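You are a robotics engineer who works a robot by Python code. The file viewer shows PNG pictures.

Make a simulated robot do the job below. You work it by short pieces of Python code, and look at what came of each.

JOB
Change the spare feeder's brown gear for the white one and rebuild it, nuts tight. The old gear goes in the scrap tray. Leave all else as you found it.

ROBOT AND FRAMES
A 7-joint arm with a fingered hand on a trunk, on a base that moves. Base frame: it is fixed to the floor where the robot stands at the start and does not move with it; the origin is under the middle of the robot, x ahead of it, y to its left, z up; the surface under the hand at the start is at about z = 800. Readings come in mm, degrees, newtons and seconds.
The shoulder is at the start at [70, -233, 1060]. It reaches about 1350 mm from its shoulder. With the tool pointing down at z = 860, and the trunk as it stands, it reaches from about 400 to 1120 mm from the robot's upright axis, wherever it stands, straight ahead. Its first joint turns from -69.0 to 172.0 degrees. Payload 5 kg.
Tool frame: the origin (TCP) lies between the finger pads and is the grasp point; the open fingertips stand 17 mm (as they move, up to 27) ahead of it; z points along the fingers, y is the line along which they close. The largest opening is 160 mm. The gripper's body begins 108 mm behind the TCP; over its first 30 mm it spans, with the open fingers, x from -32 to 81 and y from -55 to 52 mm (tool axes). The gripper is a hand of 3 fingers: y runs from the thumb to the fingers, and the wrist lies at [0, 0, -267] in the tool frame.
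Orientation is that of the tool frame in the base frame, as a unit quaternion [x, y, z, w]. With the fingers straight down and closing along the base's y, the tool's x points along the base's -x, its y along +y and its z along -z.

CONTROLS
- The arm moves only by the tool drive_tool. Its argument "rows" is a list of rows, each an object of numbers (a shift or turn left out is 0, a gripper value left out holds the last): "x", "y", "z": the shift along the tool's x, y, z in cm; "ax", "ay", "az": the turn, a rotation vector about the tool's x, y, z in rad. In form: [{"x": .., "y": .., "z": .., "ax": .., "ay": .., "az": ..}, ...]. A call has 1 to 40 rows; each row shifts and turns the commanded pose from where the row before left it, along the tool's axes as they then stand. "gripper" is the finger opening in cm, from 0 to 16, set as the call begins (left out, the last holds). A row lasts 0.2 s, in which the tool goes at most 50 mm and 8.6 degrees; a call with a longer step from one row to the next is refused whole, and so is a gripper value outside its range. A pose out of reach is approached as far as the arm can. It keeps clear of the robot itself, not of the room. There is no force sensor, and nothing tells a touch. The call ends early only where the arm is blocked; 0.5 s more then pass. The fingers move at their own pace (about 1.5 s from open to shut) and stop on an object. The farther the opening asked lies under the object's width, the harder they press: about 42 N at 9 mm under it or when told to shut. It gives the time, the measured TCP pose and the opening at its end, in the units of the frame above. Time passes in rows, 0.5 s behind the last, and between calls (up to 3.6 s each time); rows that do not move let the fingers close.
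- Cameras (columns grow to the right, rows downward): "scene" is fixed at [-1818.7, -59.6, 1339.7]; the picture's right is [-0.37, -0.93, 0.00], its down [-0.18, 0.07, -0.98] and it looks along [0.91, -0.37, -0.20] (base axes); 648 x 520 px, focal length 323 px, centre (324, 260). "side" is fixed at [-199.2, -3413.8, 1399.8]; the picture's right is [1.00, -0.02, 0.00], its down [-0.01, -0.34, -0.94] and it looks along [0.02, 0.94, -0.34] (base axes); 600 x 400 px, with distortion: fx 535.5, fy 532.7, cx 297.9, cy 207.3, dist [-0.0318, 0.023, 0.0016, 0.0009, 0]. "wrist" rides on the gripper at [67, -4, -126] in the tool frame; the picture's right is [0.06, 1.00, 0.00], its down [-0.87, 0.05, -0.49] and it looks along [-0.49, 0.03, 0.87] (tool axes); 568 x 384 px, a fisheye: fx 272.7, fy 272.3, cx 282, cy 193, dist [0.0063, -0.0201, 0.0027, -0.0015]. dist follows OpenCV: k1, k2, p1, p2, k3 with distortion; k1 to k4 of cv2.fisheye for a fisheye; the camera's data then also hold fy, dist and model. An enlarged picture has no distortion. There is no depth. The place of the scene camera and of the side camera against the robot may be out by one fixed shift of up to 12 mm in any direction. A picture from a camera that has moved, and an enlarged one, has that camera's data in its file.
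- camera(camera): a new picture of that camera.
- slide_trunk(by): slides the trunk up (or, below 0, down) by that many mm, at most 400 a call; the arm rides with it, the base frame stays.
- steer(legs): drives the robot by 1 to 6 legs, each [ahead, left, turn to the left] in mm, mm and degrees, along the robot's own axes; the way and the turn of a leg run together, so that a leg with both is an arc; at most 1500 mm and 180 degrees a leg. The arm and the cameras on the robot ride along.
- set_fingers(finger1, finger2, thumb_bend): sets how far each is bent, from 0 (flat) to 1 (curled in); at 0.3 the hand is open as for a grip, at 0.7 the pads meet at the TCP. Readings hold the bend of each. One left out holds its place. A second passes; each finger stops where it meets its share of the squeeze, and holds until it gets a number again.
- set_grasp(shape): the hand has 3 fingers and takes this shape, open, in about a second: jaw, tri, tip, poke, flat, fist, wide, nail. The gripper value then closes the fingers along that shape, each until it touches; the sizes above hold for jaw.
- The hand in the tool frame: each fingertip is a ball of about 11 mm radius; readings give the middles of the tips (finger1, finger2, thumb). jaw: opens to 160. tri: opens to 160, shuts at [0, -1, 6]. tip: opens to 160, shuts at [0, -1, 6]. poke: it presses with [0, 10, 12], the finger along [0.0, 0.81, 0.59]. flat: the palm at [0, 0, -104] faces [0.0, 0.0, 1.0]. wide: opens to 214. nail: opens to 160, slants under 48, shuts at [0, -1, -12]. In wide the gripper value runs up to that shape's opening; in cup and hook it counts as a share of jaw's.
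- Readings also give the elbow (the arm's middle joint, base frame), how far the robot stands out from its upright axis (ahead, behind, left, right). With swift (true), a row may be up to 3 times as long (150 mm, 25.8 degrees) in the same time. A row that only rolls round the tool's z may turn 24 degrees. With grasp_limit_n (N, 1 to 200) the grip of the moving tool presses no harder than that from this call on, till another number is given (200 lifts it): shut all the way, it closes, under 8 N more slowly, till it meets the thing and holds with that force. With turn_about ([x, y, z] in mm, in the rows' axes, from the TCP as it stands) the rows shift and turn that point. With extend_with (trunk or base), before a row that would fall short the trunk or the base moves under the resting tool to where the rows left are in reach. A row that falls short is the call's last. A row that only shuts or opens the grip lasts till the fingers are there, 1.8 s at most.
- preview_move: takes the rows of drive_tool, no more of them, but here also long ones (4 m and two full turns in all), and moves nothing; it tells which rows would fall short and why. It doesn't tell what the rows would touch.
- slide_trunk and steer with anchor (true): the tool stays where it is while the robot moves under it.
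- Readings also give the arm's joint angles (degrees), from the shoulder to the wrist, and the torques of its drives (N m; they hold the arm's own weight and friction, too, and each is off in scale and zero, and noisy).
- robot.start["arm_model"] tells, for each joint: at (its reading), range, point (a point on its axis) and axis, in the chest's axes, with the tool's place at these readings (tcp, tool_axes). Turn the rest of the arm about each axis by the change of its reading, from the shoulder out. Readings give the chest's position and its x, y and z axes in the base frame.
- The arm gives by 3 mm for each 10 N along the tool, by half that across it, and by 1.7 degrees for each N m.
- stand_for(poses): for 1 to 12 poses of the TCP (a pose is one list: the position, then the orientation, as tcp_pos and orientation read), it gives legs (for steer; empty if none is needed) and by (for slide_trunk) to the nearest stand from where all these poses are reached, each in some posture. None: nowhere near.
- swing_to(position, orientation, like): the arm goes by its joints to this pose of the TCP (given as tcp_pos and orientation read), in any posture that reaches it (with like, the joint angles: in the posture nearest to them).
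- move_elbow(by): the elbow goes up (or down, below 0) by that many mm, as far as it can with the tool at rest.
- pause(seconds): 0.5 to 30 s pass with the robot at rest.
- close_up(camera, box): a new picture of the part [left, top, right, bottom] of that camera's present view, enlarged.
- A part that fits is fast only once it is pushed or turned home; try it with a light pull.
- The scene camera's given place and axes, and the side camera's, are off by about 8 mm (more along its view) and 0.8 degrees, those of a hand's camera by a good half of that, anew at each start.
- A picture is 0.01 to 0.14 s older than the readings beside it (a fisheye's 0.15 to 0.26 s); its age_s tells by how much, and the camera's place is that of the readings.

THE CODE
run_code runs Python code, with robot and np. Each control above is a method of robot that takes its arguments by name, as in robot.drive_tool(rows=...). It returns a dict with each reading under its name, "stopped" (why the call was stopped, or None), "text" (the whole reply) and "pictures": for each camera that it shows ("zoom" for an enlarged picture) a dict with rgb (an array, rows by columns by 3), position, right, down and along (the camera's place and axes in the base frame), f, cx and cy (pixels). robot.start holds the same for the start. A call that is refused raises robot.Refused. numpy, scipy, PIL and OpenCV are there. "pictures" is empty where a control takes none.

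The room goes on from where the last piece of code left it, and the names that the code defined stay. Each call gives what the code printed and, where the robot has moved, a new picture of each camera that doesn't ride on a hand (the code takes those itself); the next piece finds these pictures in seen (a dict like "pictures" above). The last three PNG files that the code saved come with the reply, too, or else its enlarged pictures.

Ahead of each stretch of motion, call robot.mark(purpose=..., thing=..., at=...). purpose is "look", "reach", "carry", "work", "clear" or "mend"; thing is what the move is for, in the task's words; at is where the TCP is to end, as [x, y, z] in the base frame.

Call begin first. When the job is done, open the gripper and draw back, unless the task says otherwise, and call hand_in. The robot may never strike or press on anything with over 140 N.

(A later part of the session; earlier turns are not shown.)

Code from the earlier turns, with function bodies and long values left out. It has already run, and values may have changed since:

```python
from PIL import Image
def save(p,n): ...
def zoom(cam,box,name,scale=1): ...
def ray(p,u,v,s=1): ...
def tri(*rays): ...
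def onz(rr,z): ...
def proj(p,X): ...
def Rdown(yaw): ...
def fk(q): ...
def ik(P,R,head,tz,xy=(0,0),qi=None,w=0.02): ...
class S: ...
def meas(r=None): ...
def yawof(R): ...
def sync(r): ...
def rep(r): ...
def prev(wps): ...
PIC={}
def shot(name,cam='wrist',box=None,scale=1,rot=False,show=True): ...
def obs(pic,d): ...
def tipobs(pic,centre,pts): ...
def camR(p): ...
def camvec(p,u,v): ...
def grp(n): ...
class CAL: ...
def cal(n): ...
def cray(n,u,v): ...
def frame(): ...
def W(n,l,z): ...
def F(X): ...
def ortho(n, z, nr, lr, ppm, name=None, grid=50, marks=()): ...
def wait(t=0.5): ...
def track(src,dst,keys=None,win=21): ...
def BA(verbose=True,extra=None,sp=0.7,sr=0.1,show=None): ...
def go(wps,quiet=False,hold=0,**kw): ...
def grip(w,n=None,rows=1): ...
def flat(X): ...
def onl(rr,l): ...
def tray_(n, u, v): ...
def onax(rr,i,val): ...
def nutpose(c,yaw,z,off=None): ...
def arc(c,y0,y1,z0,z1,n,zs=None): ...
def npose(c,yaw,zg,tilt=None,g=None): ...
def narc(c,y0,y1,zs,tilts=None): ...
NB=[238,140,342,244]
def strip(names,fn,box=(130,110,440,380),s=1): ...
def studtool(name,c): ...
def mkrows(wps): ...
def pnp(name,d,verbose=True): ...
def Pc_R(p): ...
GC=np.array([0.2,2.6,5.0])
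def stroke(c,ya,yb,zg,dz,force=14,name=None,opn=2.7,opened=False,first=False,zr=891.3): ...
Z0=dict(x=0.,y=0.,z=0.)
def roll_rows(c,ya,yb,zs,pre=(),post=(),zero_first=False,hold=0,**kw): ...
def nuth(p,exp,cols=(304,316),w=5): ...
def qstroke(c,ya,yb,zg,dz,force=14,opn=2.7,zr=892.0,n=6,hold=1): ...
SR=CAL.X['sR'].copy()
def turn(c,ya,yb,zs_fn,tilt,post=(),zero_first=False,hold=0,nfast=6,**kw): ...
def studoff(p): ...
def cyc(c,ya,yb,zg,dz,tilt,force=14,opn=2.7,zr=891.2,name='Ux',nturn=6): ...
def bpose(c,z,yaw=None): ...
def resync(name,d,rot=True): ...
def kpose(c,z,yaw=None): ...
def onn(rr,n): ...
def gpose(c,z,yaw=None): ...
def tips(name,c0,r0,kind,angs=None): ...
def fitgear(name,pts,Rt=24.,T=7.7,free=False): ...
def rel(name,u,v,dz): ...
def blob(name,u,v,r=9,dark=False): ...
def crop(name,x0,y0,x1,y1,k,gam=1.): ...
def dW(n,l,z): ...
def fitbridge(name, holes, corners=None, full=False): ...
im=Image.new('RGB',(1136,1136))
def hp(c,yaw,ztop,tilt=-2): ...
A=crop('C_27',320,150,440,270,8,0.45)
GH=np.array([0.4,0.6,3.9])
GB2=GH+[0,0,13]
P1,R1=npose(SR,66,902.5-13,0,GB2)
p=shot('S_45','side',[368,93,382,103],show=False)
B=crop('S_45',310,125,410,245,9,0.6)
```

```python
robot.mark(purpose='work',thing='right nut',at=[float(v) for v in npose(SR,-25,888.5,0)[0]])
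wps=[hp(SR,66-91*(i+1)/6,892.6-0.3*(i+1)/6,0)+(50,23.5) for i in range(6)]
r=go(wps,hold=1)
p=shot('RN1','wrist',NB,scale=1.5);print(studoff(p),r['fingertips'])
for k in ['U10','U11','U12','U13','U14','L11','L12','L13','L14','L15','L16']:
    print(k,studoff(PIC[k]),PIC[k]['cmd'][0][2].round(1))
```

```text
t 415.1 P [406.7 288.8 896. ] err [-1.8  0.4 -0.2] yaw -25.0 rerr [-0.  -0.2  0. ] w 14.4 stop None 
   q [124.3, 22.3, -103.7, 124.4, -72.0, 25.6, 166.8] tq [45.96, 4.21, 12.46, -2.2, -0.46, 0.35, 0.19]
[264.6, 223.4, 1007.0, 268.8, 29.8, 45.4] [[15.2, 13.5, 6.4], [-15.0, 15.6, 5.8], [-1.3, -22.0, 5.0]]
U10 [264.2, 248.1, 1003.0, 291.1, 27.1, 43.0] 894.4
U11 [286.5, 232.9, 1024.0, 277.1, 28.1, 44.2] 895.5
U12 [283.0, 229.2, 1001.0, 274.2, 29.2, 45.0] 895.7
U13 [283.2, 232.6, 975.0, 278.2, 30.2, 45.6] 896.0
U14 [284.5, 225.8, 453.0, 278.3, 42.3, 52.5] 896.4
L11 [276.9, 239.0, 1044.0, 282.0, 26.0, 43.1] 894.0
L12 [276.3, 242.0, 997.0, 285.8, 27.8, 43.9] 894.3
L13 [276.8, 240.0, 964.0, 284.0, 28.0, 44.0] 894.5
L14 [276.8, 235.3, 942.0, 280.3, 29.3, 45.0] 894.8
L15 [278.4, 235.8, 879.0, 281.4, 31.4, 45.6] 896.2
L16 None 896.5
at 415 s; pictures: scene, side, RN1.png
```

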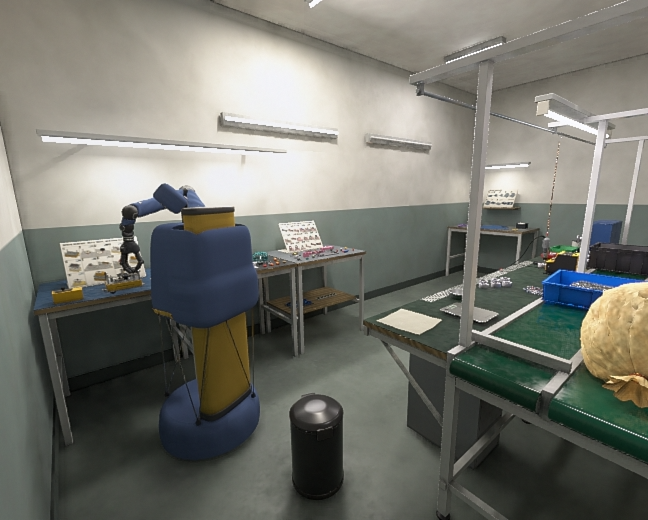

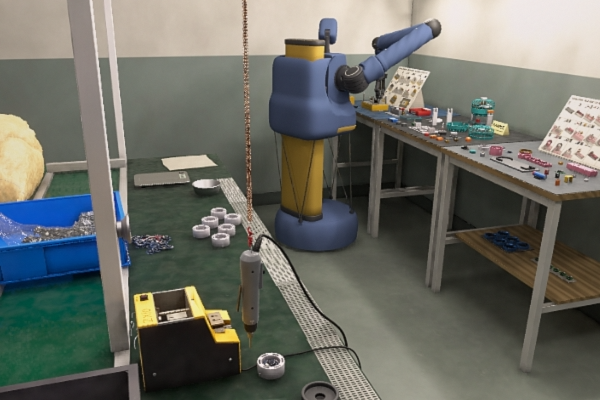

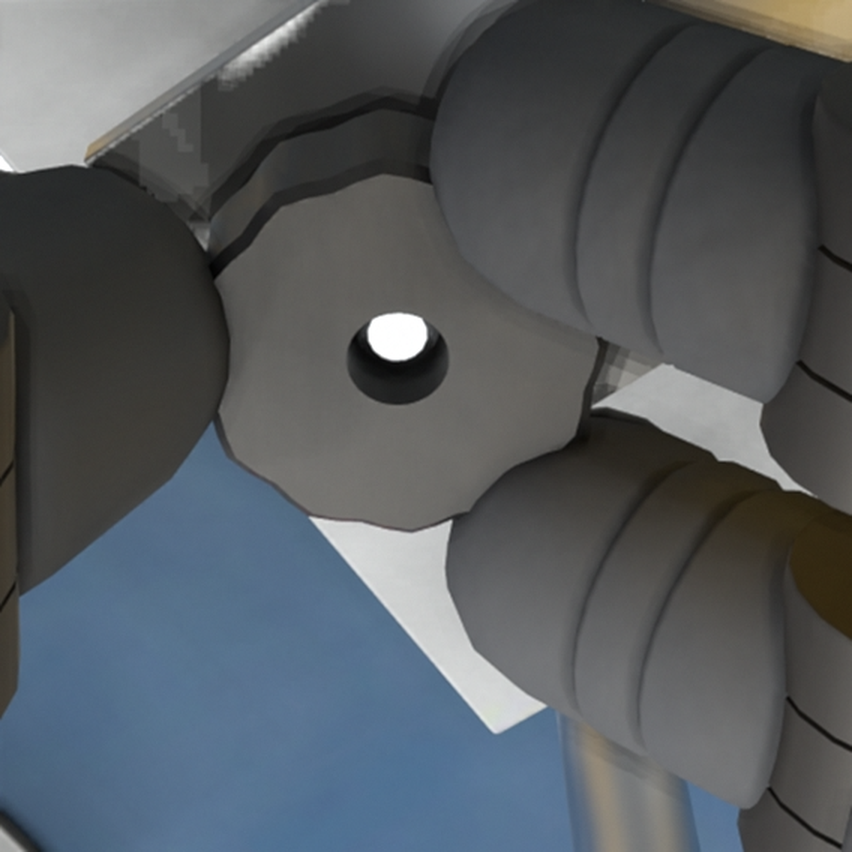

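```python
print([ (j['at'],j['range']) for j in robot.start['arm_model']['joints']] if 'joints' in robot.start['arm_model'] else robot.start['arm_model'])
p=shot('BQ_a','wrist',[160,20,410,320],scale=2.2)
p=shot('C_28','scene',[116,262,142,288],scale=2)
```

```text
{'at': [135.46, 43.66, -129.41, 93.02, -83.84, 30.48, 39.83], 'range': [[-66.0, 170.0], [-23.0, 147.0], [-147.0, 147.0], [2.0, 144.0], [-84.0, 84.0], [-115.0, 115.0], [-172.0, 172.0]], 'point': [[65.6, -140.4, 1.5], [65.6, -228.3, 1.9], [150.7, -344.2, 89.6], [380.5, -593.6, 292.0], [740.1, -366.4, 272.7], [771.3, -403.8, 192.0], [771.7, -404.3, 137.0]], 'axis': [[0.0, -1.0, 0.0046], [0.7157, -0.0032, -0.6984], [0.5052, -0.688, 0.5209], [-0.2469, 0.4632, 0.8512], [0.5481, -0.6577, 0.5168], [0.7681, 0.6404, 0.0004], [0.0075, -0.0084, -0.9999]], 'slides': [False, False, False, False, False, False, False], 'tcp': [773.3, -406.1, -74.7], 'tool_axes': [[-1.0, 0.0001, -0.0075], [0.0002, 1.0, -0.0084], [0.0075, -0.0084, -0.9999]]}
at 415 s; pictures: BQ_a.png, C_28.png
```

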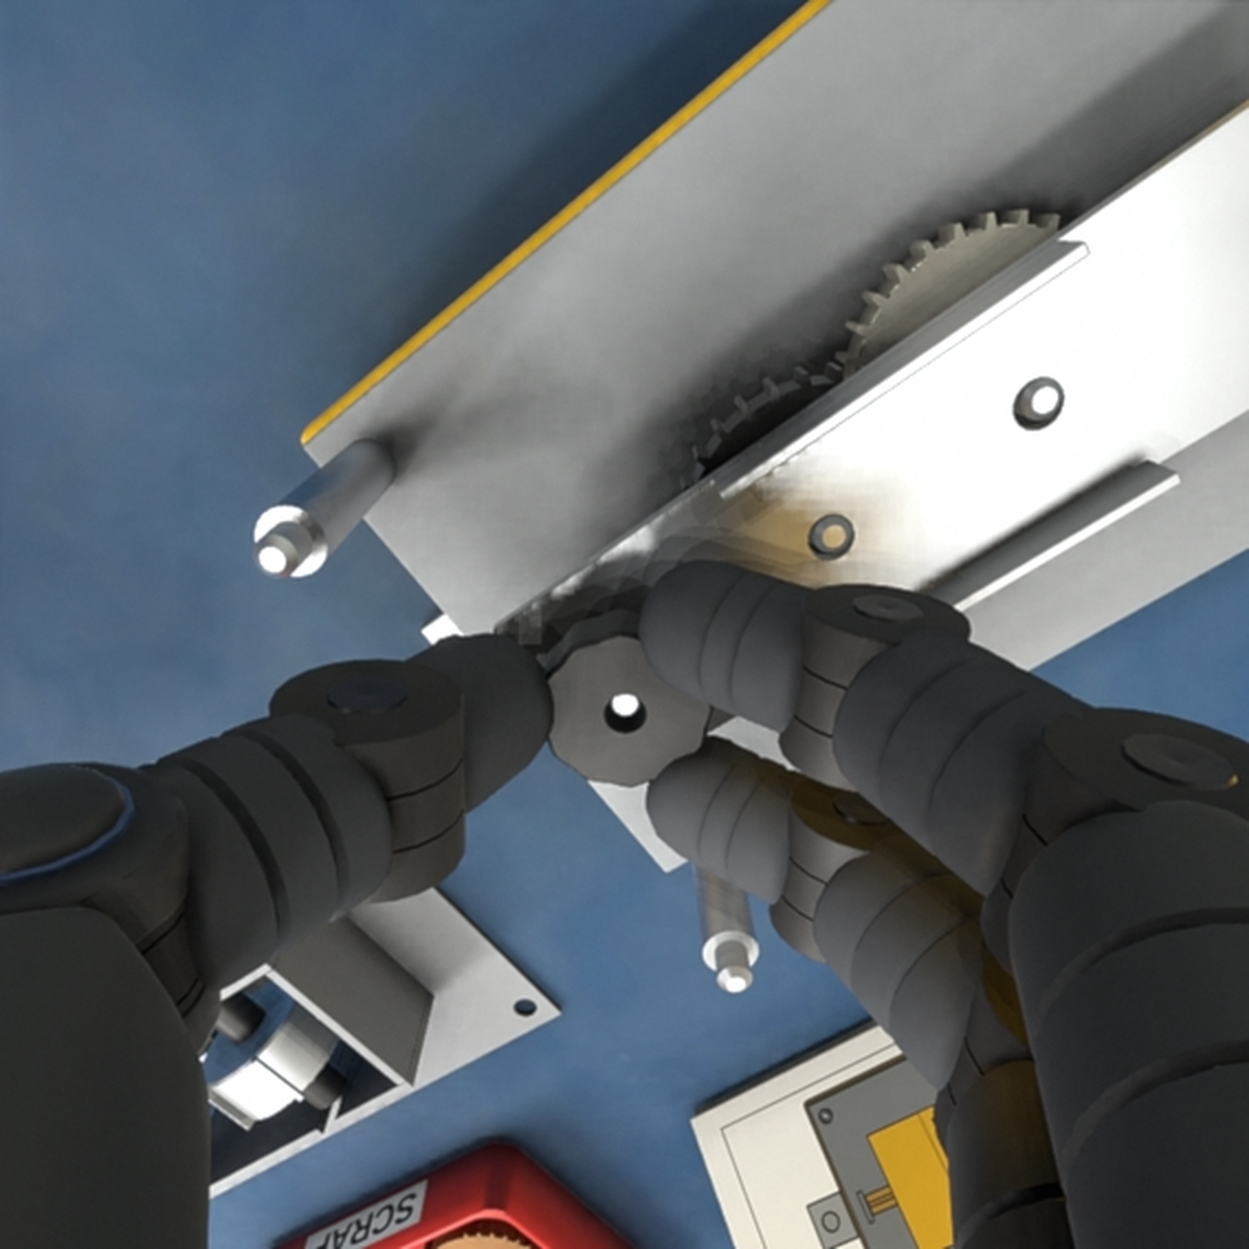

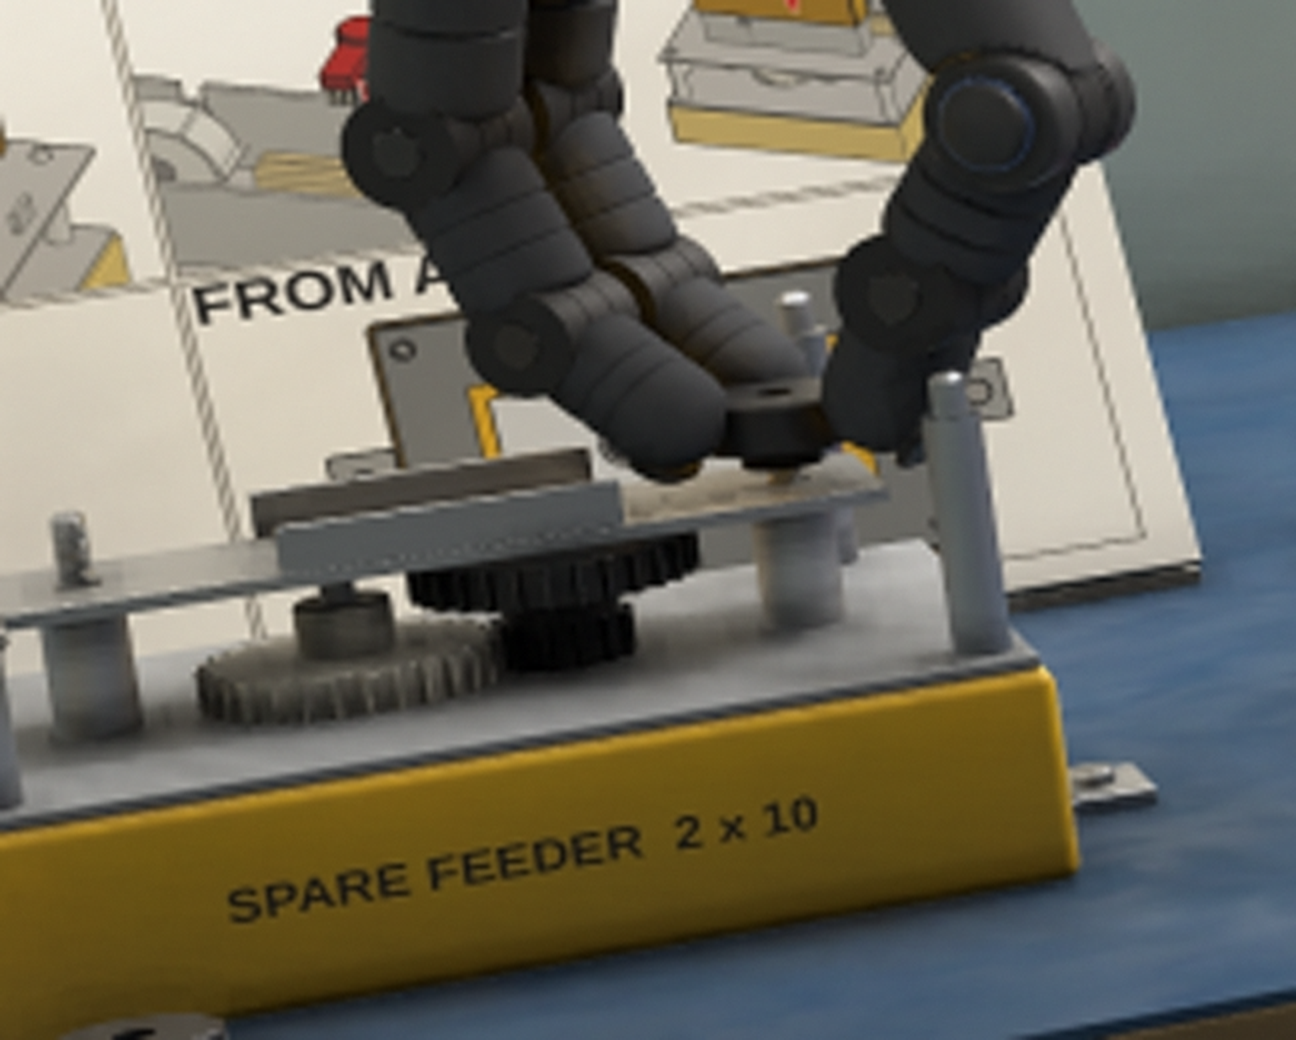

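```python
Pq,Rq=pnp('BQ_a',dict(pFR=(272,560),pBR=(734,984),aR=(833,536),aL=(1043,402),sR=(624.5,705),plFR=(304,444)))
print(F(Pq),F(S.P))
for k in ['U5','U6','U7','U8','U9','U10','U11','U12','U13','L5','L6','L7','L8','L9','L10','L11']:
    print(k,studoff(PIC[k]),PIC[k]['cmd'][0][2].round(1),round(yawof(PIC[k]['cmd'][1]),0), np.degrees(np.arcsin(PIC[k]['cmd'][1].apply([0,1,0])[2])).round(1))
```

```text
pnp true-cmd [ 0.36 -0.1  -0.48] rot vs cmd [-0.53  0.06  1.69] res [2.3 2.8 1.3 2.7 0.8 1.5]
[  0.08 -59.03 895.77] [ -0.24 -58.83 896.24]
U5 [261.4, 229.4, 1094.0, 267.3, 20.3, 37.8] 893.9 64.0 5.0
U6 [267.1, 229.8, 1087.0, 269.0, 22.0, 39.2] 894.0 64.0 5.0
U7 [264.8, 245.9, 1068.0, 286.2, 23.2, 40.3] 894.1 64.0 5.0
U8 [268.9, 244.2, 1059.0, 285.3, 24.3, 41.1] 894.2 64.0 5.0
U9 [261.5, 245.7, 1031.0, 287.4, 25.4, 41.7] 894.3 64.0 5.0
U10 [264.2, 248.1, 1003.0, 291.1, 27.1, 43.0] 894.4 64.0 5.0
U11 [286.5, 232.9, 1024.0, 277.1, 28.1, 44.2] 895.5 64.0 5.0
U12 [283.0, 229.2, 1001.0, 274.2, 29.2, 45.0] 895.7 64.0 5.0
U13 [283.2, 232.6, 975.0, 278.2, 30.2, 45.6] 896.0 72.0 -0.0
L5 [274.3, 241.7, 1081.0, 277.4, 18.4, 35.7] 892.9 -118.0 5.0
L6 [273.6, 239.0, 1087.0, 276.2, 20.2, 37.1] 893.0 -118.0 5.0
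L7 [273.1, 238.6, 1084.0, 277.1, 21.1, 38.4] 893.3 -118.0 5.0
L8 [278.5, 238.6, 1073.0, 278.0, 22.0, 39.3] 893.5 -118.0 5.0
L9 [268.8, 235.5, 1062.0, 276.6, 23.6, 41.0] 893.6 -118.0 5.0
L10 [277.1, 238.2, 1051.0, 280.1, 25.1, 41.8] 893.8 -118.0 0.0
L11 [276.9, 239.0, 1044.0, 282.0, 26.0, 43.1] 894.0 -118.0 0.0
at 415 s; pictures: none, as the robot has not moved
```

```python
S.P=S.P+np.array([0,0,-0.5])
def studerr(name,s,ztop=888.8):
    # stud top against the grip centre, base axes
    P,R=PIC[name]['cmd'];X=P+rel(name,s[0],s[1],ztop-P[2]);G=P+R.apply(GC);e=X-G;e[2]=0;return e
def rise(s): return (s[4]-11.9)/4.7 if s[4]>24 else (s[5]-28.9)/4.7
NS=dict(k=1)
def run(c,ya,yb,n,h,pre,tilt=0,force=14,gain=0.5):
    for i in range(n):
        NS['k']+=1;nm='%s%d'%(pre,NS['k'])
        zg=max(888.2,889.1+h-3.4) if tilt==0 else 886.8+max(h-0.2,0)
        r,s=cyc(c,ya,yb,zg,-min(0.27,h) if zg>888.3 or tilt else 0,tilt,force=force,name=nm,zr=max(891.3,zg+1.5))
        if s is None or r['stopped']: return h,False
        sa=studoff(PIC[nm+'a']);ea=studerr(nm+'a',sa);eb=studerr(nm,s)
        h2=rise(s);print('   rise %.2f'%h2,'ea',ea.round(1)[:2],'eb',eb.round(1)[:2],'q',r['joint angles'][4:],r['fingertips'])
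        if np.linalg.norm(ea)<4 and np.linalg.norm(eb)<4: S.P=S.P-gain*(ea+eb)/2
        ok=(h-h2>0.08) and 13<r['width']<22 and abs(r['joint angles'][6])<170.5
        h=h2
        if not ok: return h,False
    return h,True
h=rise(studoff(PIC['RN1']));print(h)
h,ok=run(SR,72,-24,3,h,'RN');print(h,ok)
strip_=[Image.fromarray(np.asarray(PIC['RN%d'%k]['rgb']).astype('uint8')).resize((400,400)) for k in range(NS['k']-2,NS['k']+1)]
im=Image.new('RGB',(1200,400));[im.paste(a,(400*i,0)) for i,a in enumerate(strip_)];im.save('t.png')
```

```text
3.808510638297872
fast refused
Traceback (most recent call last):
  File "code124", line 22, in <module>
    h,ok=run(SR,72,-24,3,h,'RN');print(h,ok)
         ~~~^^^^^^^^^^^^^^^^^^^^
  File "code124", line 12, in run
    r,s=cyc(c,ya,yb,zg,-min(0.27,h) if zg>888.3 or tilt else 0,tilt,force=force,name=nm,zr=max(891.3,zg+1.5))
        ~~~^^^^^^^^^^^^^^^^^^^^^^^^^^^^^^^^^^^^^^^^^^^^^^^^^^^^^^^^^^^^^^^^^^^^^^^^^^^^^^^^^^^^^^^^^^^^^^^^^^
  File "code57", line 16, in cyc
    r=turn(c,yb,ya,zf,tilt,post=[npose(c,ya,zg,tilt)+(5,)],zero_first=True,nfast=6,gripper=opn)
  File "code55", line 17, in turn
    r=robot.drive_tool(rows=rows,**kw);S.P,S.R,S.last=P,R,r;return r
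Refused: row 2 steps farther than a row can; nothing moved
at 415 s; pictures: scene, side
```

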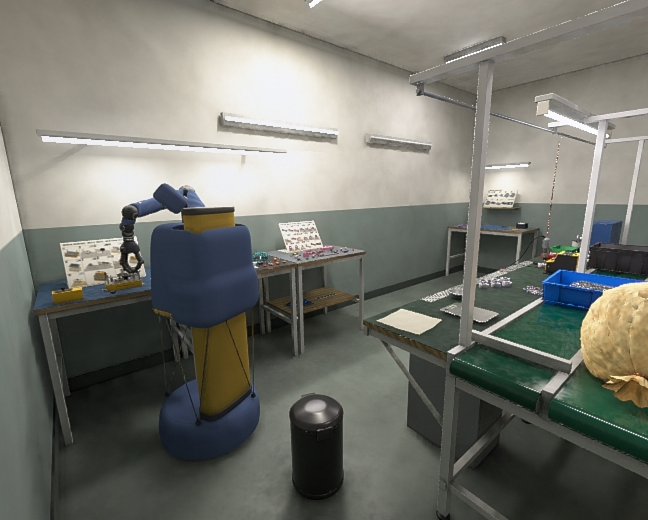

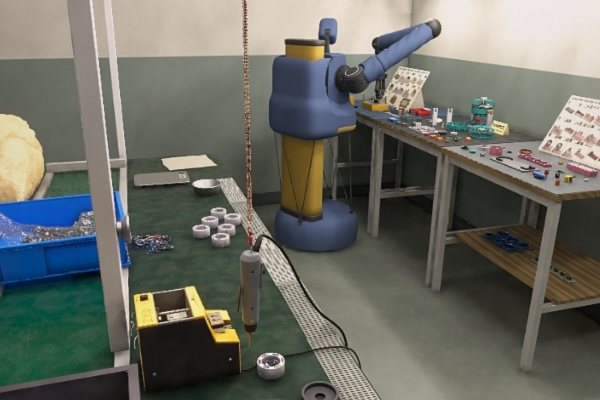

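```python
def curtilt(): return -np.degrees(np.arcsin(S.R.apply([0,1,0])[2]))
def cyc(c,ya,yb,zg,dz,tilt,force=14,opn=2.7,zr=891.3,name='Ux',nturn=6,ystop=None):
    G0=S.P+S.R.apply(GC);y0=yawof(S.R);y0=y0+360*round((yb-y0)/360);t0=curtilt();c=np.array(c,float)
    cen=lambda t:G0+(c-G0)*t
    wps=[];ys=y0;ye=ya;z0=G0[2]
    if abs(t0)>0.5 or zr-z0>2.0:
        ys=y0+6;z0=min(zr,z0+4.5);wps.append(npose(cen(0.3),ys,z0,0)+(50,8.5))
    if tilt!=0: ye=ya-6
    n=int(np.ceil((ye-ys)/19.5))
    for i in range(n):
        t=(i+1)/n;z=min(zr,z0+1.0*(i+1))
        if tilt==0 and i==n-1: z=max(zg,zr-1.0)
        wps.append(npose(cen(0.3+0.7*t),ys+(ye-ys)*t,z,0)+(50,23.5))
    wps.append(npose(c,ya,zg,tilt)+(50,8.5))
    rows,P,R=mkrows(wps)
    r=robot.drive_tool(rows=[Z0]+rows,gripper=opn);S.P,S.R,S.last=P,R,r
    e0=meas()[0]-S.P
    if r['stopped']: print('STOP',r['stopped']);return r,None
    s0=studoff(shot(name+'a',box=NB,show=False))
    r=turn(c,ya,yb if ystop is None else ystop,lambda t:zg+dz*t,tilt,zero_first=True,hold=1,nfast=nturn,gripper=0,grasp_limit_n=force)
    s1=studoff(shot(name,box=NB,show=False))
    print(r['clock'],'w',r['width'],e0.round(1),(meas()[0]-S.P).round(1),'yaw %.1f'%(yawof(meas()[1])%360),r['joint torques'][4:],s0 and s0[:2],s1,r['stopped'])
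    return r,s1
def strip3(names,fn='t.png'):
    im=Image.new('RGB',(400*min(3,len(names)),400*((len(names)+2)//3)))
    for i,k in enumerate(names): im.paste(Image.fromarray(np.asarray(PIC[k]['rgb']).astype('uint8')).resize((400,400)),(400*(i%3),400*(i//3)))
    im.save(fn)
NS['k']=1
h,ok=run(SR,72,-24,2,h,'RN');print(h,ok)
strip3(['RN1']+['RN%d%s'%(k,a) for k in range(2,NS['k']+1) for a in ('a','')])
```

```text
419.5 w 17.0 [ 0.3 -0.5 -0.9] [-1.  -0.3 -0.4] yaw 336.3 [0.3, -0.33, -0.07] [279.4, 239.2] [283.5, 238.7, 1032.0, 283.7, 28.7, 45.0] None
   rise 3.57 ea [0.1 0.5] eb [0.4 0.3] q [-71.4, 25.8, 165.8] [[14.0, 19.1, 5.6], [-14.6, 19.0, 6.0], [0.1, -19.8, 4.3]]
424.2 w 19.6 [ 2. -0. -0.] [ 0.1 -0.7 -0.5] yaw 336.0 [-0.12, -0.29, 0.07] [283.4, 233.0] [284.2, 237.3, 1075.0, 281.7, 27.7, 44.4] None
   rise 3.36 ea [-0.5 -0.3] eb [0.2 0.5] q [-71.8, 25.6, 166.0] [[15.1, 18.8, 5.9], [-15.4, 19.0, 5.4], [0.5, -20.1, 4.2]]
3.361702127659574 True
at 424 s; pictures: scene, side, t.png
```

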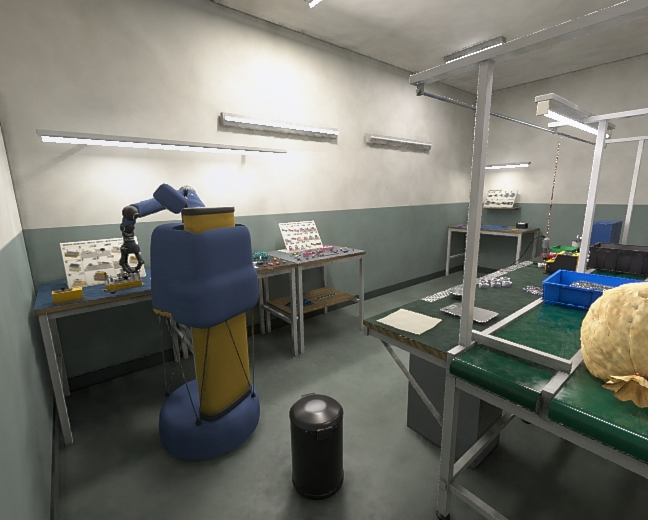

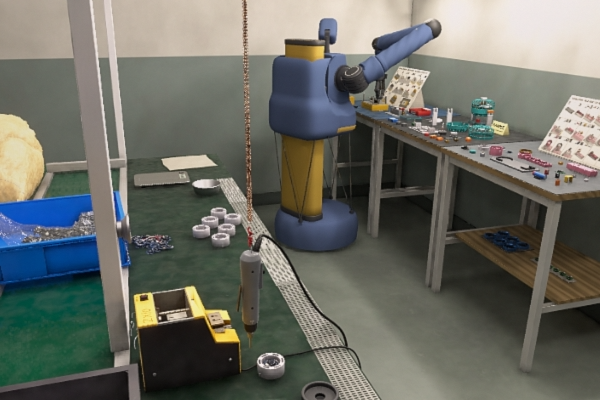

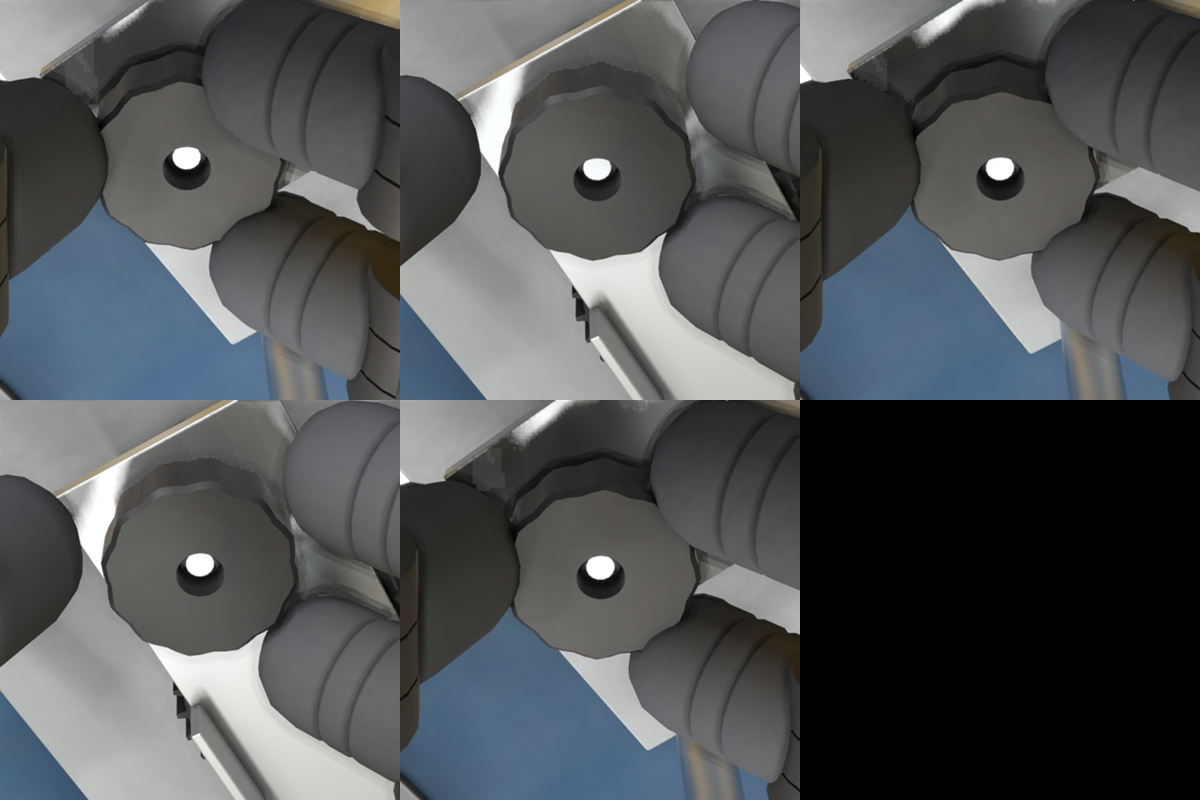

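```python
def rise(s): return (s[4]-11.9)/4.7 if s[4]>24 else 0.5*((s[4]-11.9)/4.7+(s[5]-28.9)/4.7)
h,ok=run(SR,72,-24,6,h,'RN');print(h,ok)
strip3(['RN%d'%k for k in range(NS['k']-2,NS['k']+1)])
```

```text
429.0 w 19.0 [ 0.1  0.3 -0.9] [-0.6 -0.7 -0.5] yaw 336.1 [-0.56, -0.54, 0.13] [283.1, 234.6] [282.3, 241.8, 1109.0, 285.5, 26.5, 43.8] None
   rise 3.11 ea [-0.4 -0.2] eb [0.4 0.1] q [-71.5, 25.6, 166.0] [[15.4, 19.5, 6.2], [-15.5, 19.6, 5.8], [0.0, -19.4, 4.4]]
433.6 w 18.2 [ 0.5  1.3 -0.4] [ 0.8 -0.8 -0.5] yaw 336.0 [0.15, -0.49, 0.02] [279.8, 235.2] [285.5, 243.2, 1123.0, 285.7, 25.7, 42.5] None
   rise 2.94 ea [-0.1 -0.3] eb [0.6 0.4] q [-71.4, 25.4, 166.3] [[14.7, 18.8, 5.4], [-14.3, 19.0, 6.7], [-0.1, -19.2, 3.6]]
438.2 w 18.2 [ 0.3 -1.6 -1. ] [-0.1 -0.2 -0.8] yaw 336.2 [-0.3, -0.56, -0.07] [282.8, 235.9] [280.6, 240.8, 1117.0, 282.0, 24.0, 41.2] None
   rise 2.60 ea [-0.4 -0.3] eb [0.1 0.1] q [-71.3, 25.4, 165.9] [[15.5, 19.2, 5.5], [-14.9, 18.7, 5.7], [0.5, -20.5, 4.1]]
443.2 w 19.2 [-0.1 -0.2 -0.5] [-0.2 -1.  -2.3] yaw 335.8 [-0.53, 0.12, 0.05] [283.4, 239.9] [283.7, 241.2, 1122.0, 281.3, 22.3, 40.1] None
   rise 2.30 ea [-0.4  0. ] eb [0.2 0.4] q [-71.4, 25.4, 166.4] [[15.3, 18.9, 6.7], [-15.1, 18.9, 5.5], [0.1, -19.7, 4.2]]
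447.9 w 18.9 [-0.6 -0.5  0.1] [ 0.1 -0.1 -1.5] yaw 336.0 [-0.36, -0.38, 0.01] [275.1, 239.7] [282.4, 244.6, 1134.0, 283.6, 21.6, 39.0] None
   rise 2.11 ea [ 0.4 -0.3] eb [0.5 0.1] q [-71.5, 25.6, 166.1] [[15.6, 18.4, 5.4], [-14.8, 19.1, 6.3], [0.0, -20.2, 3.7]]
452.7 w 18.8 [-0.4 -1.2 -1.9] [-0.5 -0.2 -1.5] yaw 335.9 [-0.6, -0.58, 0.17] [281.0, 238.6] [282.2, 243.9, 1121.0, 281.4, 20.4, 37.5] None
   rise 1.82 ea [-0.2 -0.2] eb [0.4 0.1] q [-71.5, 25.5, 166.2] [[15.3, 18.6, 5.9], [-14.3, 18.7, 5.2], [-0.7, -20.1, 3.7]]
1.8191489361702127 True
at 453 s; pictures: scene, side, t.png
```

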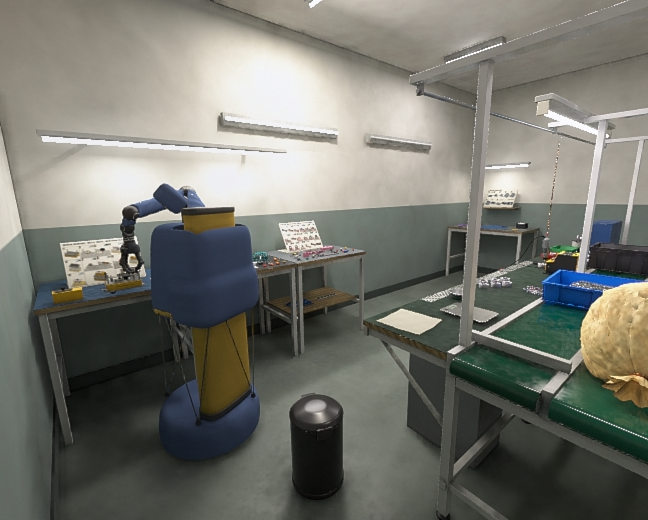

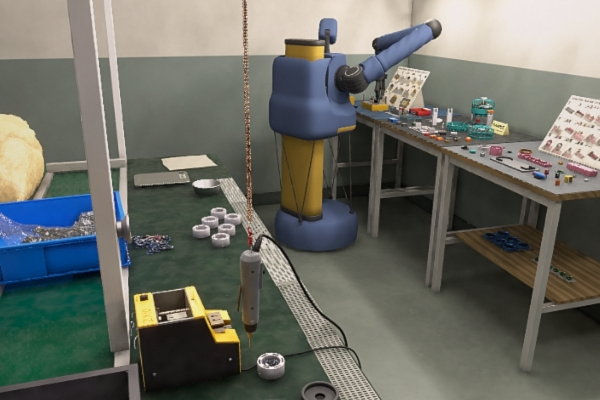

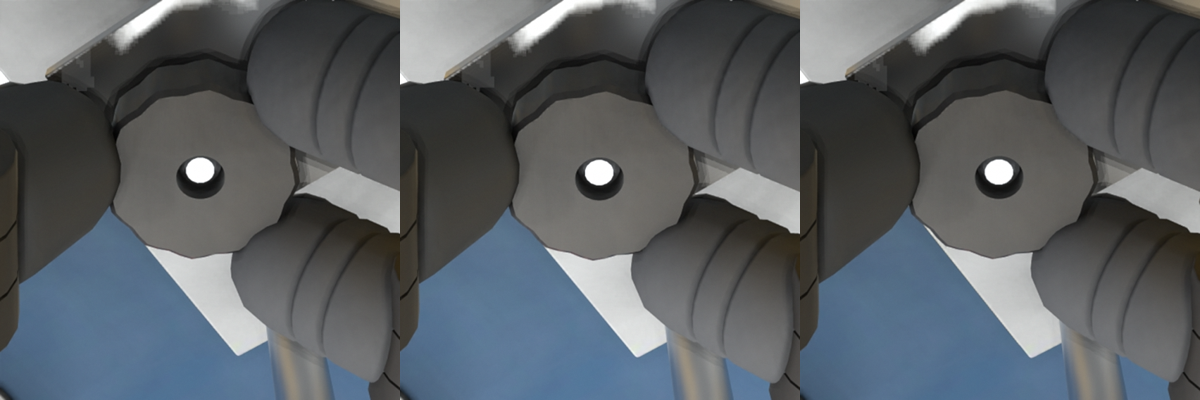

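```python
h,ok=run(SR,72,-24,1,h,'RN');print(h,ok)
prev([npose(SR,64,888,-5)+(50,90),npose(SR,20,888,-5)+(50,90),npose(SR,-23,888,-5)+(50,90)])
if ok:
    h,ok=run(SR,64,-22,2,h,'RN',tilt=-5);print(h,ok)
strip3(['RN%d'%k for k in range(NS['k']-2,NS['k']+1)])
```

```text
457.6 w 19.8 [ 1.4 -0.7 -1.2] [-0.1 -0.9 -1.8] yaw 335.9 [0.19, -0.44, 0.1] [283.5, 233.9] [285.2, 240.9, 1125.0, 277.4, 19.4, 36.5] None
   rise 1.61 ea [-0.6 -0.7] eb [0.2 0.5] q [-71.6, 25.3, 166.2] [[15.5, 19.0, 6.2], [-15.5, 19.3, 5.3], [0.1, -19.7, 4.3]]
1.606382978723404 True
3 every row is in reach
fingertips at the last pose, as now bent (base frame): [[401.0, 310.0, 888.0], [429.0, 298.0, 889.0], [400.0, 268.0, 886.0]]
463.1 w 17.2 [ 0.4 -1.1 -0.3] [ 0.5  0.2 -1.8] yaw 338.1 [-0.73, -0.69, 0.32] [296.8, 246.0] [280.8, 242.1, 1125.0, 277.3, 17.3, 35.2] None
   rise 1.24 ea [-1.3  1.2] eb [-0.  0.] q [-69.6, 20.2, 166.6] [[15.5, 18.8, 5.7], [-14.6, 19.0, 5.5], [-0.2, -20.3, 4.2]]
468.8 w 16.8 [-1.2 -0.2  0.3] [ 0.8 -0.  -0.9] yaw 338.3 [1.16, -0.38, 0.23] [283.0, 236.9] [278.8, 246.7, 1129.0, 280.4, 16.4, 33.8] None
   rise 1.00 ea [-0.5 -0.5] eb [ 0.2 -0.3] q [-69.5, 20.6, 166.4] [[15.6, 17.6, 5.3], [-14.3, 17.7, 6.1], [0.2, -20.1, 4.7]]
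0.9999999999999996 True
at 469 s; pictures: scene, side, t.png
```

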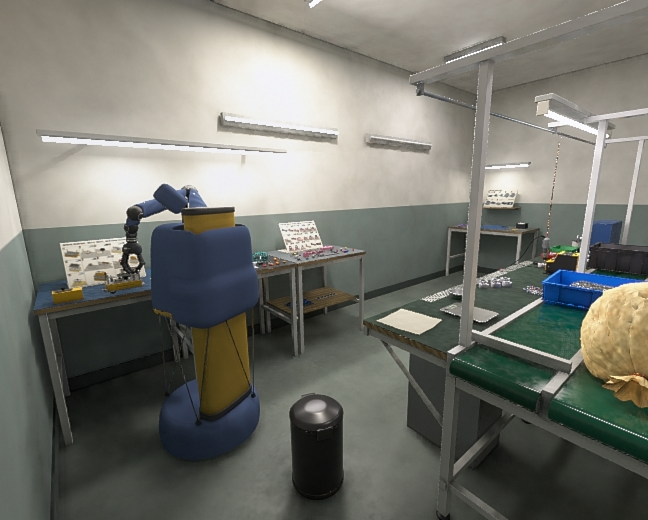

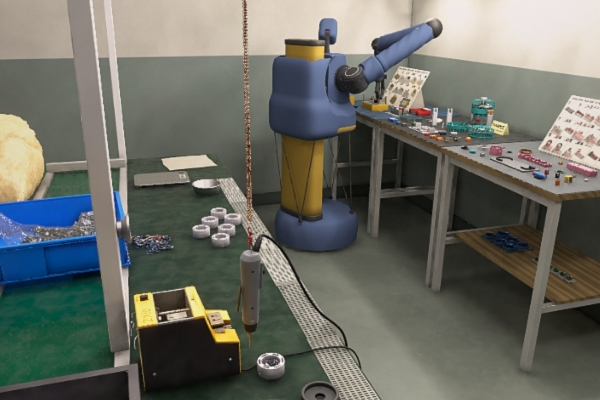

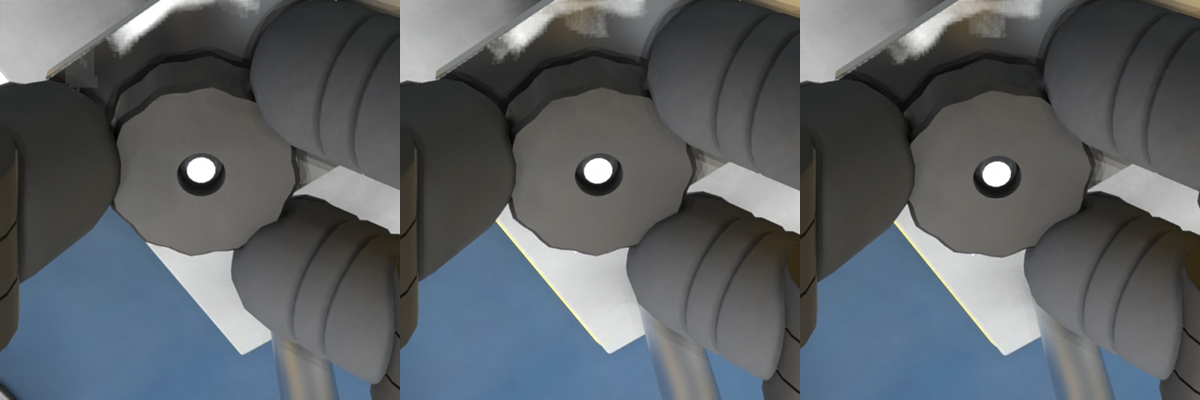

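```python
h,ok=run(SR,64,-22,3,h,'RN',tilt=-5,gain=0.3);print(h,ok)
strip3(['RN%d'%k for k in range(NS['k']-2,NS['k']+1)])
for k in PIC:
    if k.startswith(('T','U','Z','L1','L2','R')) and PIC[k]['rgb'].shape[0]==568 and not k.startswith('RN') and len(k)<5:
        try: print(k,studoff(PIC[k]),PIC[k]['cmd'][0][2].round(1),round(yawof(PIC[k]['cmd'][1])),end=' | ')
        except Exception as e: pass
```

```text
474.9 w 17.2 [-1.3 -0.1 -0.7] [ 0.7 -0.2 -0.1] yaw 338.1 [0.12, 0.14, 0.1] [283.2, 247.6] [283.0, 248.8, 1123.0, 281.6, 15.6, 32.8] None
   rise 0.81 ea [-0.1  0.5] eb [0.4 0.1] q [-69.3, 20.5, 166.6] [[14.4, 19.0, 5.7], [-15.0, 18.7, 6.6], [-0.4, -20.2, 5.0]]
480.5 w 16.8 [-0.1 -0.9  0.4] [ 0.1 -0.3 -1.1] yaw 338.1 [-0.68, 0.1, -0.17] [290.0, 253.1] [281.0, 248.5, 1136.0, 280.1, 14.1, 31.6] None
   rise 0.52 ea [-0.5  1.2] eb [ 0.2 -0.1] q [-68.8, 20.5, 166.7] [[15.4, 18.1, 5.7], [-15.0, 19.1, 6.1], [-0.1, -19.3, 4.2]]
487.0 w 17.6 [-0.6 -1.  -1.3] [-0.3 -0.6 -1.3] yaw 338.2 [-0.17, -0.28, 0.0] [277.2, 248.6] [281.9, 247.4, 1122.0, 278.0, 13.0, 30.6] None
   rise 0.30 ea [0.5 0.1] eb [-0.  0.] q [-68.9, 20.5, 166.5] [[14.8, 17.5, 5.1], [-15.6, 19.7, 6.0], [-0.2, -19.8, 4.0]]
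0.2978723404255322 True
R0 [281.0, 262.8, 498.0, 281.7, 7.7, 18.9] 893.4 -26 | R1 [276.5, 247.3, 356.0, 267.0, 8.0, 19.7] 893.7 64 | R2 [275.0, 273.4, 910.0, 311.2, 27.2, 37.7] 897.4 64 | R3 [284.4, 240.6, 1109.0, 270.6, 12.6, 30.0] 892.0 -24 | R4 [281.5, 240.2, 1115.0, 271.5, 13.5, 31.3] 892.3 64 | U0 [281.8, 239.0, 1109.0, 271.6, 15.6, 32.6] 893.1 64 | U1 [276.8, 239.7, 1103.0, 273.1, 16.1, 33.4] 893.3 64 | U2 [275.4, 238.3, 1105.0, 273.0, 17.0, 34.6] 893.4 64 | U3 [271.9, 235.7, 1096.0, 271.5, 18.5, 35.8] 893.6 64 | U4a [264.1, 238.1, 1095.0, 274.1, 19.1, 36.1] 892.7 -24 | U4 [270.4, 230.3, 1102.0, 267.4, 19.4, 37.1] 893.7 64 | U5a [258.5, 232.7, 1103.0, 269.7, 19.7, 37.0] 892.9 -24 | U5 [261.4, 229.4, 1094.0, 267.3, 20.3, 37.8] 893.9 64 | U6a [266.7, 238.3, 1093.0, 276.4, 20.4, 38.1] 893.0 -24 | U6 [267.1, 229.8, 1087.0, 269.0, 22.0, 39.2] 894.0 64 | U7a [251.8, 224.9, 817.0, 263.8, 21.8, 38.9] 893.1 -24 | U7b [271.8, 248.1, 1071.0, 287.0, 22.0, 38.9] 893.1 -24 | U7 [264.8, 245.9, 1068.0, 286.2, 23.2, 40.3] 894.1 64 | U8a [279.9, 250.4, 1043.0, 290.1, 23.1, 39.8] 893.2 -24 | U8b [272.6, 248.8, 1048.0, 288.8, 22.8, 40.0] 893.2 -24 | U8 [268.9, 244.2, 1059.0, 285.3, 24.3, 41.1] 894.2 64 | U9a [272.3, 236.2, 1043.0, 277.3, 24.3, 41.0] 893.3 -24 | U9b [277.3, 250.1, 1052.0, 291.2, 24.2, 41.1] 893.3 -24 | U9 [261.5, 245.7, 1031.0, 287.4, 25.4, 41.7] 894.3 64 | U10a [278.6, 245.9, 1024.0, 287.6, 25.6, 41.7] 893.4 -24 | U10b [280.2, 251.8, 1030.0, 294.1, 26.1, 42.3] 893.4 -24 | U10 [264.2, 248.1, 1003.0, 291.1, 27.1, 43.0] 894.4 64 | U11b [286.3, 226.6, 1084.0, 270.5, 27.5, 43.9] 894.1 -24 | U11 [286.5, 232.9, 1024.0, 277.1, 28.1, 44.2] 895.5 64 | U12b [285.7, 222.7, 1069.0, 267.4, 28.4, 44.7] 894.3 -24 | U12 [283.0, 229.2, 1001.0, 274.2, 29.2, 45.0] 895.7 64 | U13 [283.2,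 232.6, 975.0, 278.2, 30.2, 45.6] 896.0 72 | Ux [284.5, 225.8, 453.0, 278.4, 42.4, 52.6] 896.4 72 | U14 [284.5, 225.8, 453.0, 278.3, 42.3, 52.5] 896.4 72 | Z0 [265.8, 243.3, 1125.0, 272.2, 11.2, 28.9] 891.6 151 | Z1 [276.4, 242.9, 1112.0, 272.9, 12.9, 30.1] 891.8 -118 | L1a [275.2, 243.1, 1108.0, 273.4, 12.4, 30.2] 891.8 151 | L1 [274.6, 243.3, 1110.0, 274.6, 13.6, 31.3] 892.0 -118 | L2a [280.3, 245.2, 1093.0, 276.4, 14.4, 31.3] 891.9 151 | L2 [275.9, 246.0, 1098.0, 278.5, 15.5, 32.5] 892.3 -118 | L10 [277.1, 238.2, 1051.0, 280.1, 25.1, 41.8] 893.8 -118 | L11a [279.3, 234.9, 887.0, 274.3, 25.3, 39.5] 893.8 151 | L11 [276.9, 239.0, 1044.0, 282.0, 26.0, 43.1] 894.0 -118 | L12a [282.4, 240.2, 846.0, 280.1, 26.1, 39.9] 894.0 151 | L12 [276.3, 242.0, 997.0, 285.8, 27.8, 43.9] 894.3 -118 | L13a [281.0, 239.2, 801.0, 279.7, 26.7, 40.5] 894.3 151 | L13 [276.8, 240.0, 964.0, 284.0, 28.0, 44.0] 894.5 -118 | L14a [279.0, 242.3, 743.0, 283.2, 28.2, 40.9] 894.5 151 | L14 [276.8, 235.3, 942.0, 280.3, 29.3, 45.0] 894.8 -118 | L15a [276.4, 240.0, 700.0, 281.2, 29.2, 41.2] 894.8 151 | L15 [278.4, 235.8, 879.0, 281.4, 31.4, 45.6] 896.2 -118 | L16a [279.6, 233.7, 687.0, 275.7, 29.7, 42.0] 895.0 151 | L16 None 896.5 -118 |
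at 487 s; pictures: scene, side, t.png
```

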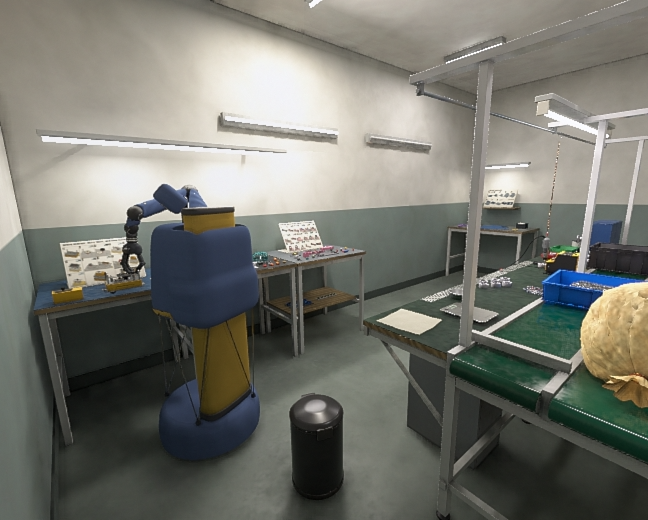

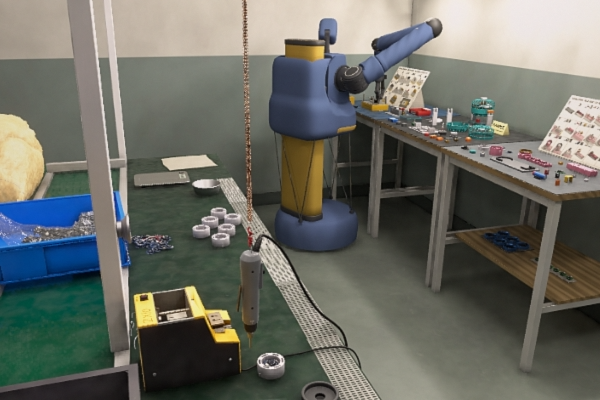

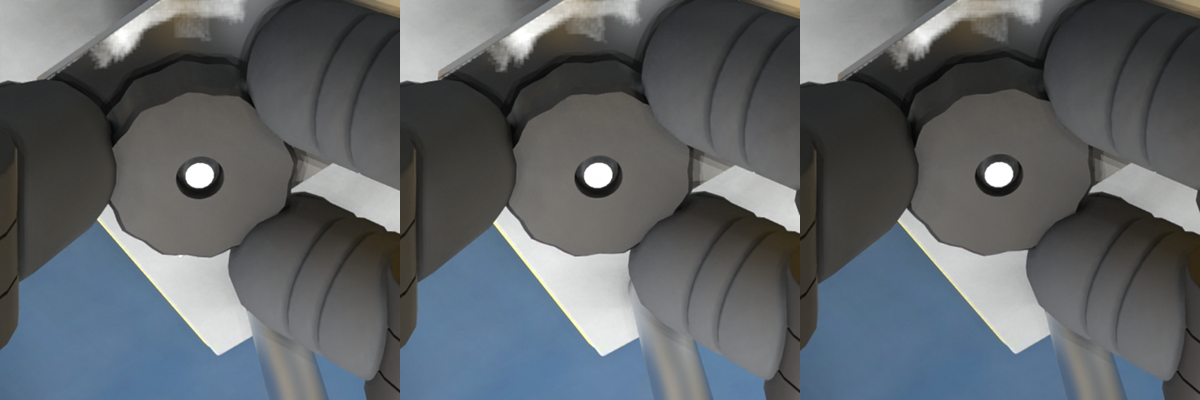

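```python
NS['k']+=1;nm='RN%d'%NS['k']
r,s=cyc(SR,64,-22,886.9,-0.2,-5,force=26,name=nm,zr=891.3);print(r['fingertips'],r['joint angles'])
im=Image.new('RGB',(1136,568))
for i,k in enumerate((nm+'a',nm)): im.paste(Image.fromarray(((np.asarray(PIC[k]['rgb'])/255.)**0.6*255).astype('uint8')),(568*i,0))
im.save('t.png')
```

```text
492.9 w 17.4 [-0.9 -1.  -1.3] [-1.5 -0.6 -1.4] yaw 338.3 [-2.04, -0.86, 0.13] [288.3, 251.9] [286.7, 253.9, 1124.0, 283.2, 12.2, 29.3] None
[[15.0, 17.5, 5.9], [-15.2, 18.5, 6.6], [-0.2, -18.4, 4.0]] [126.0, 23.7, -105.3, 128.3, -67.9, 20.3, 166.7]
at 493 s; pictures: scene, side, t.png
```

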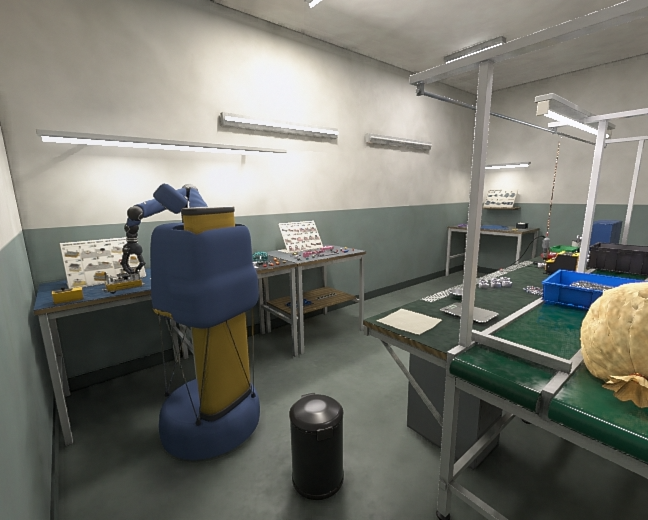

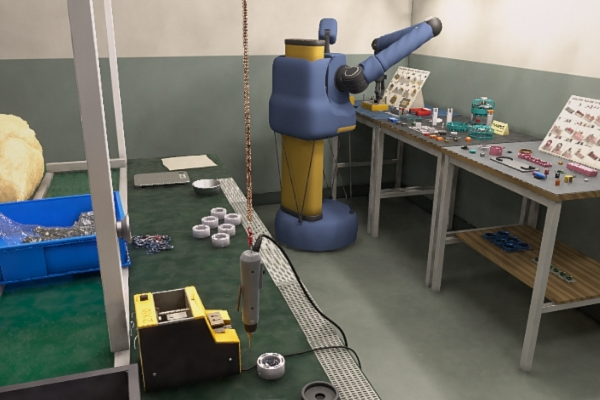

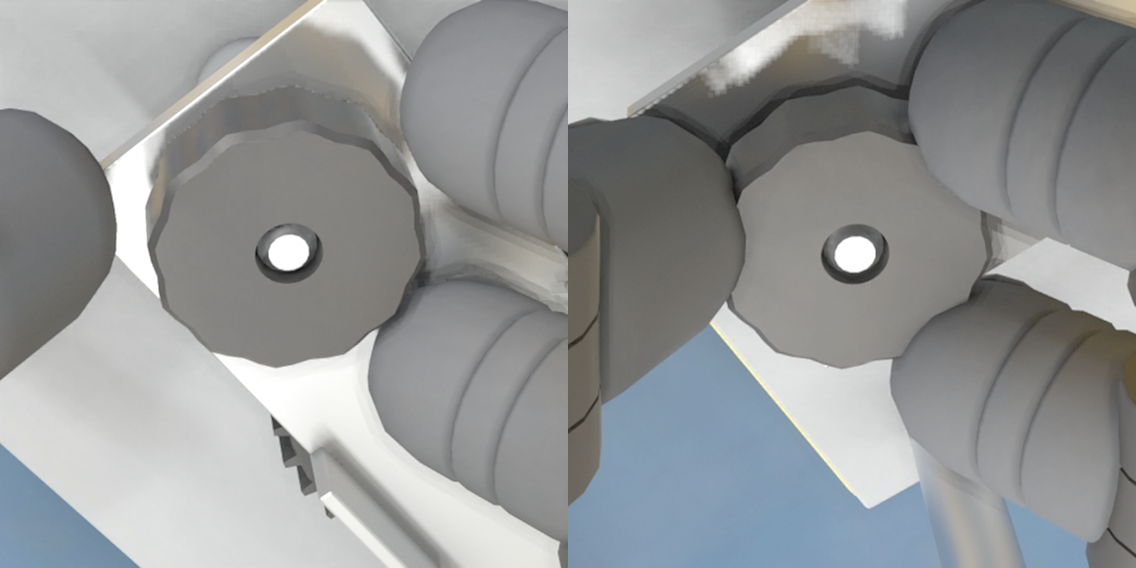

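```python
NS['k']+=1;nm='RN%d'%NS['k']
S.P=S.P-0.3*(studerr('RN%d'%(NS['k']-1),s)+studerr('RN%da'%(NS['k']-1),studoff(PIC['RN%da'%(NS['k']-1)])))/2
r,s=cyc(SR,64,-22,886.8,0,-5,force=30,name=nm,zr=891.3,ystop=22);print(r['fingertips'],r['joint angles'])
def pair(names,fn='t.png'):
    im=Image.new('RGB',(568*min(2,len(names)),568*((len(names)+1)//2)))
    for i,k in enumerate(names): im.paste(Image.fromarray(((np.asarray(PIC[k]['rgb'])/255.)**0.6*255).astype('uint8')),(568*(i%2),568*(i//2)))
    im.save(fn)
pair([nm+'a',nm])
```

```text
497.9 w 18.6 [-1.6 -0.5 -1.7] [ 0.1 -0.2 -1.2] yaw 22.3 [0.55, -0.76, 0.16] [300.0, 247.6] [288.7, 251.7, 1126.0, 280.3, 11.3, 28.6] None
[[15.4, 19.0, 6.1], [-14.7, 18.7, 5.3], [0.6, -19.4, 3.4]] [126.9, 25.2, -107.6, 127.2, -64.3, 22.9, 120.9]
at 498 s; pictures: scene, side, t.png
```

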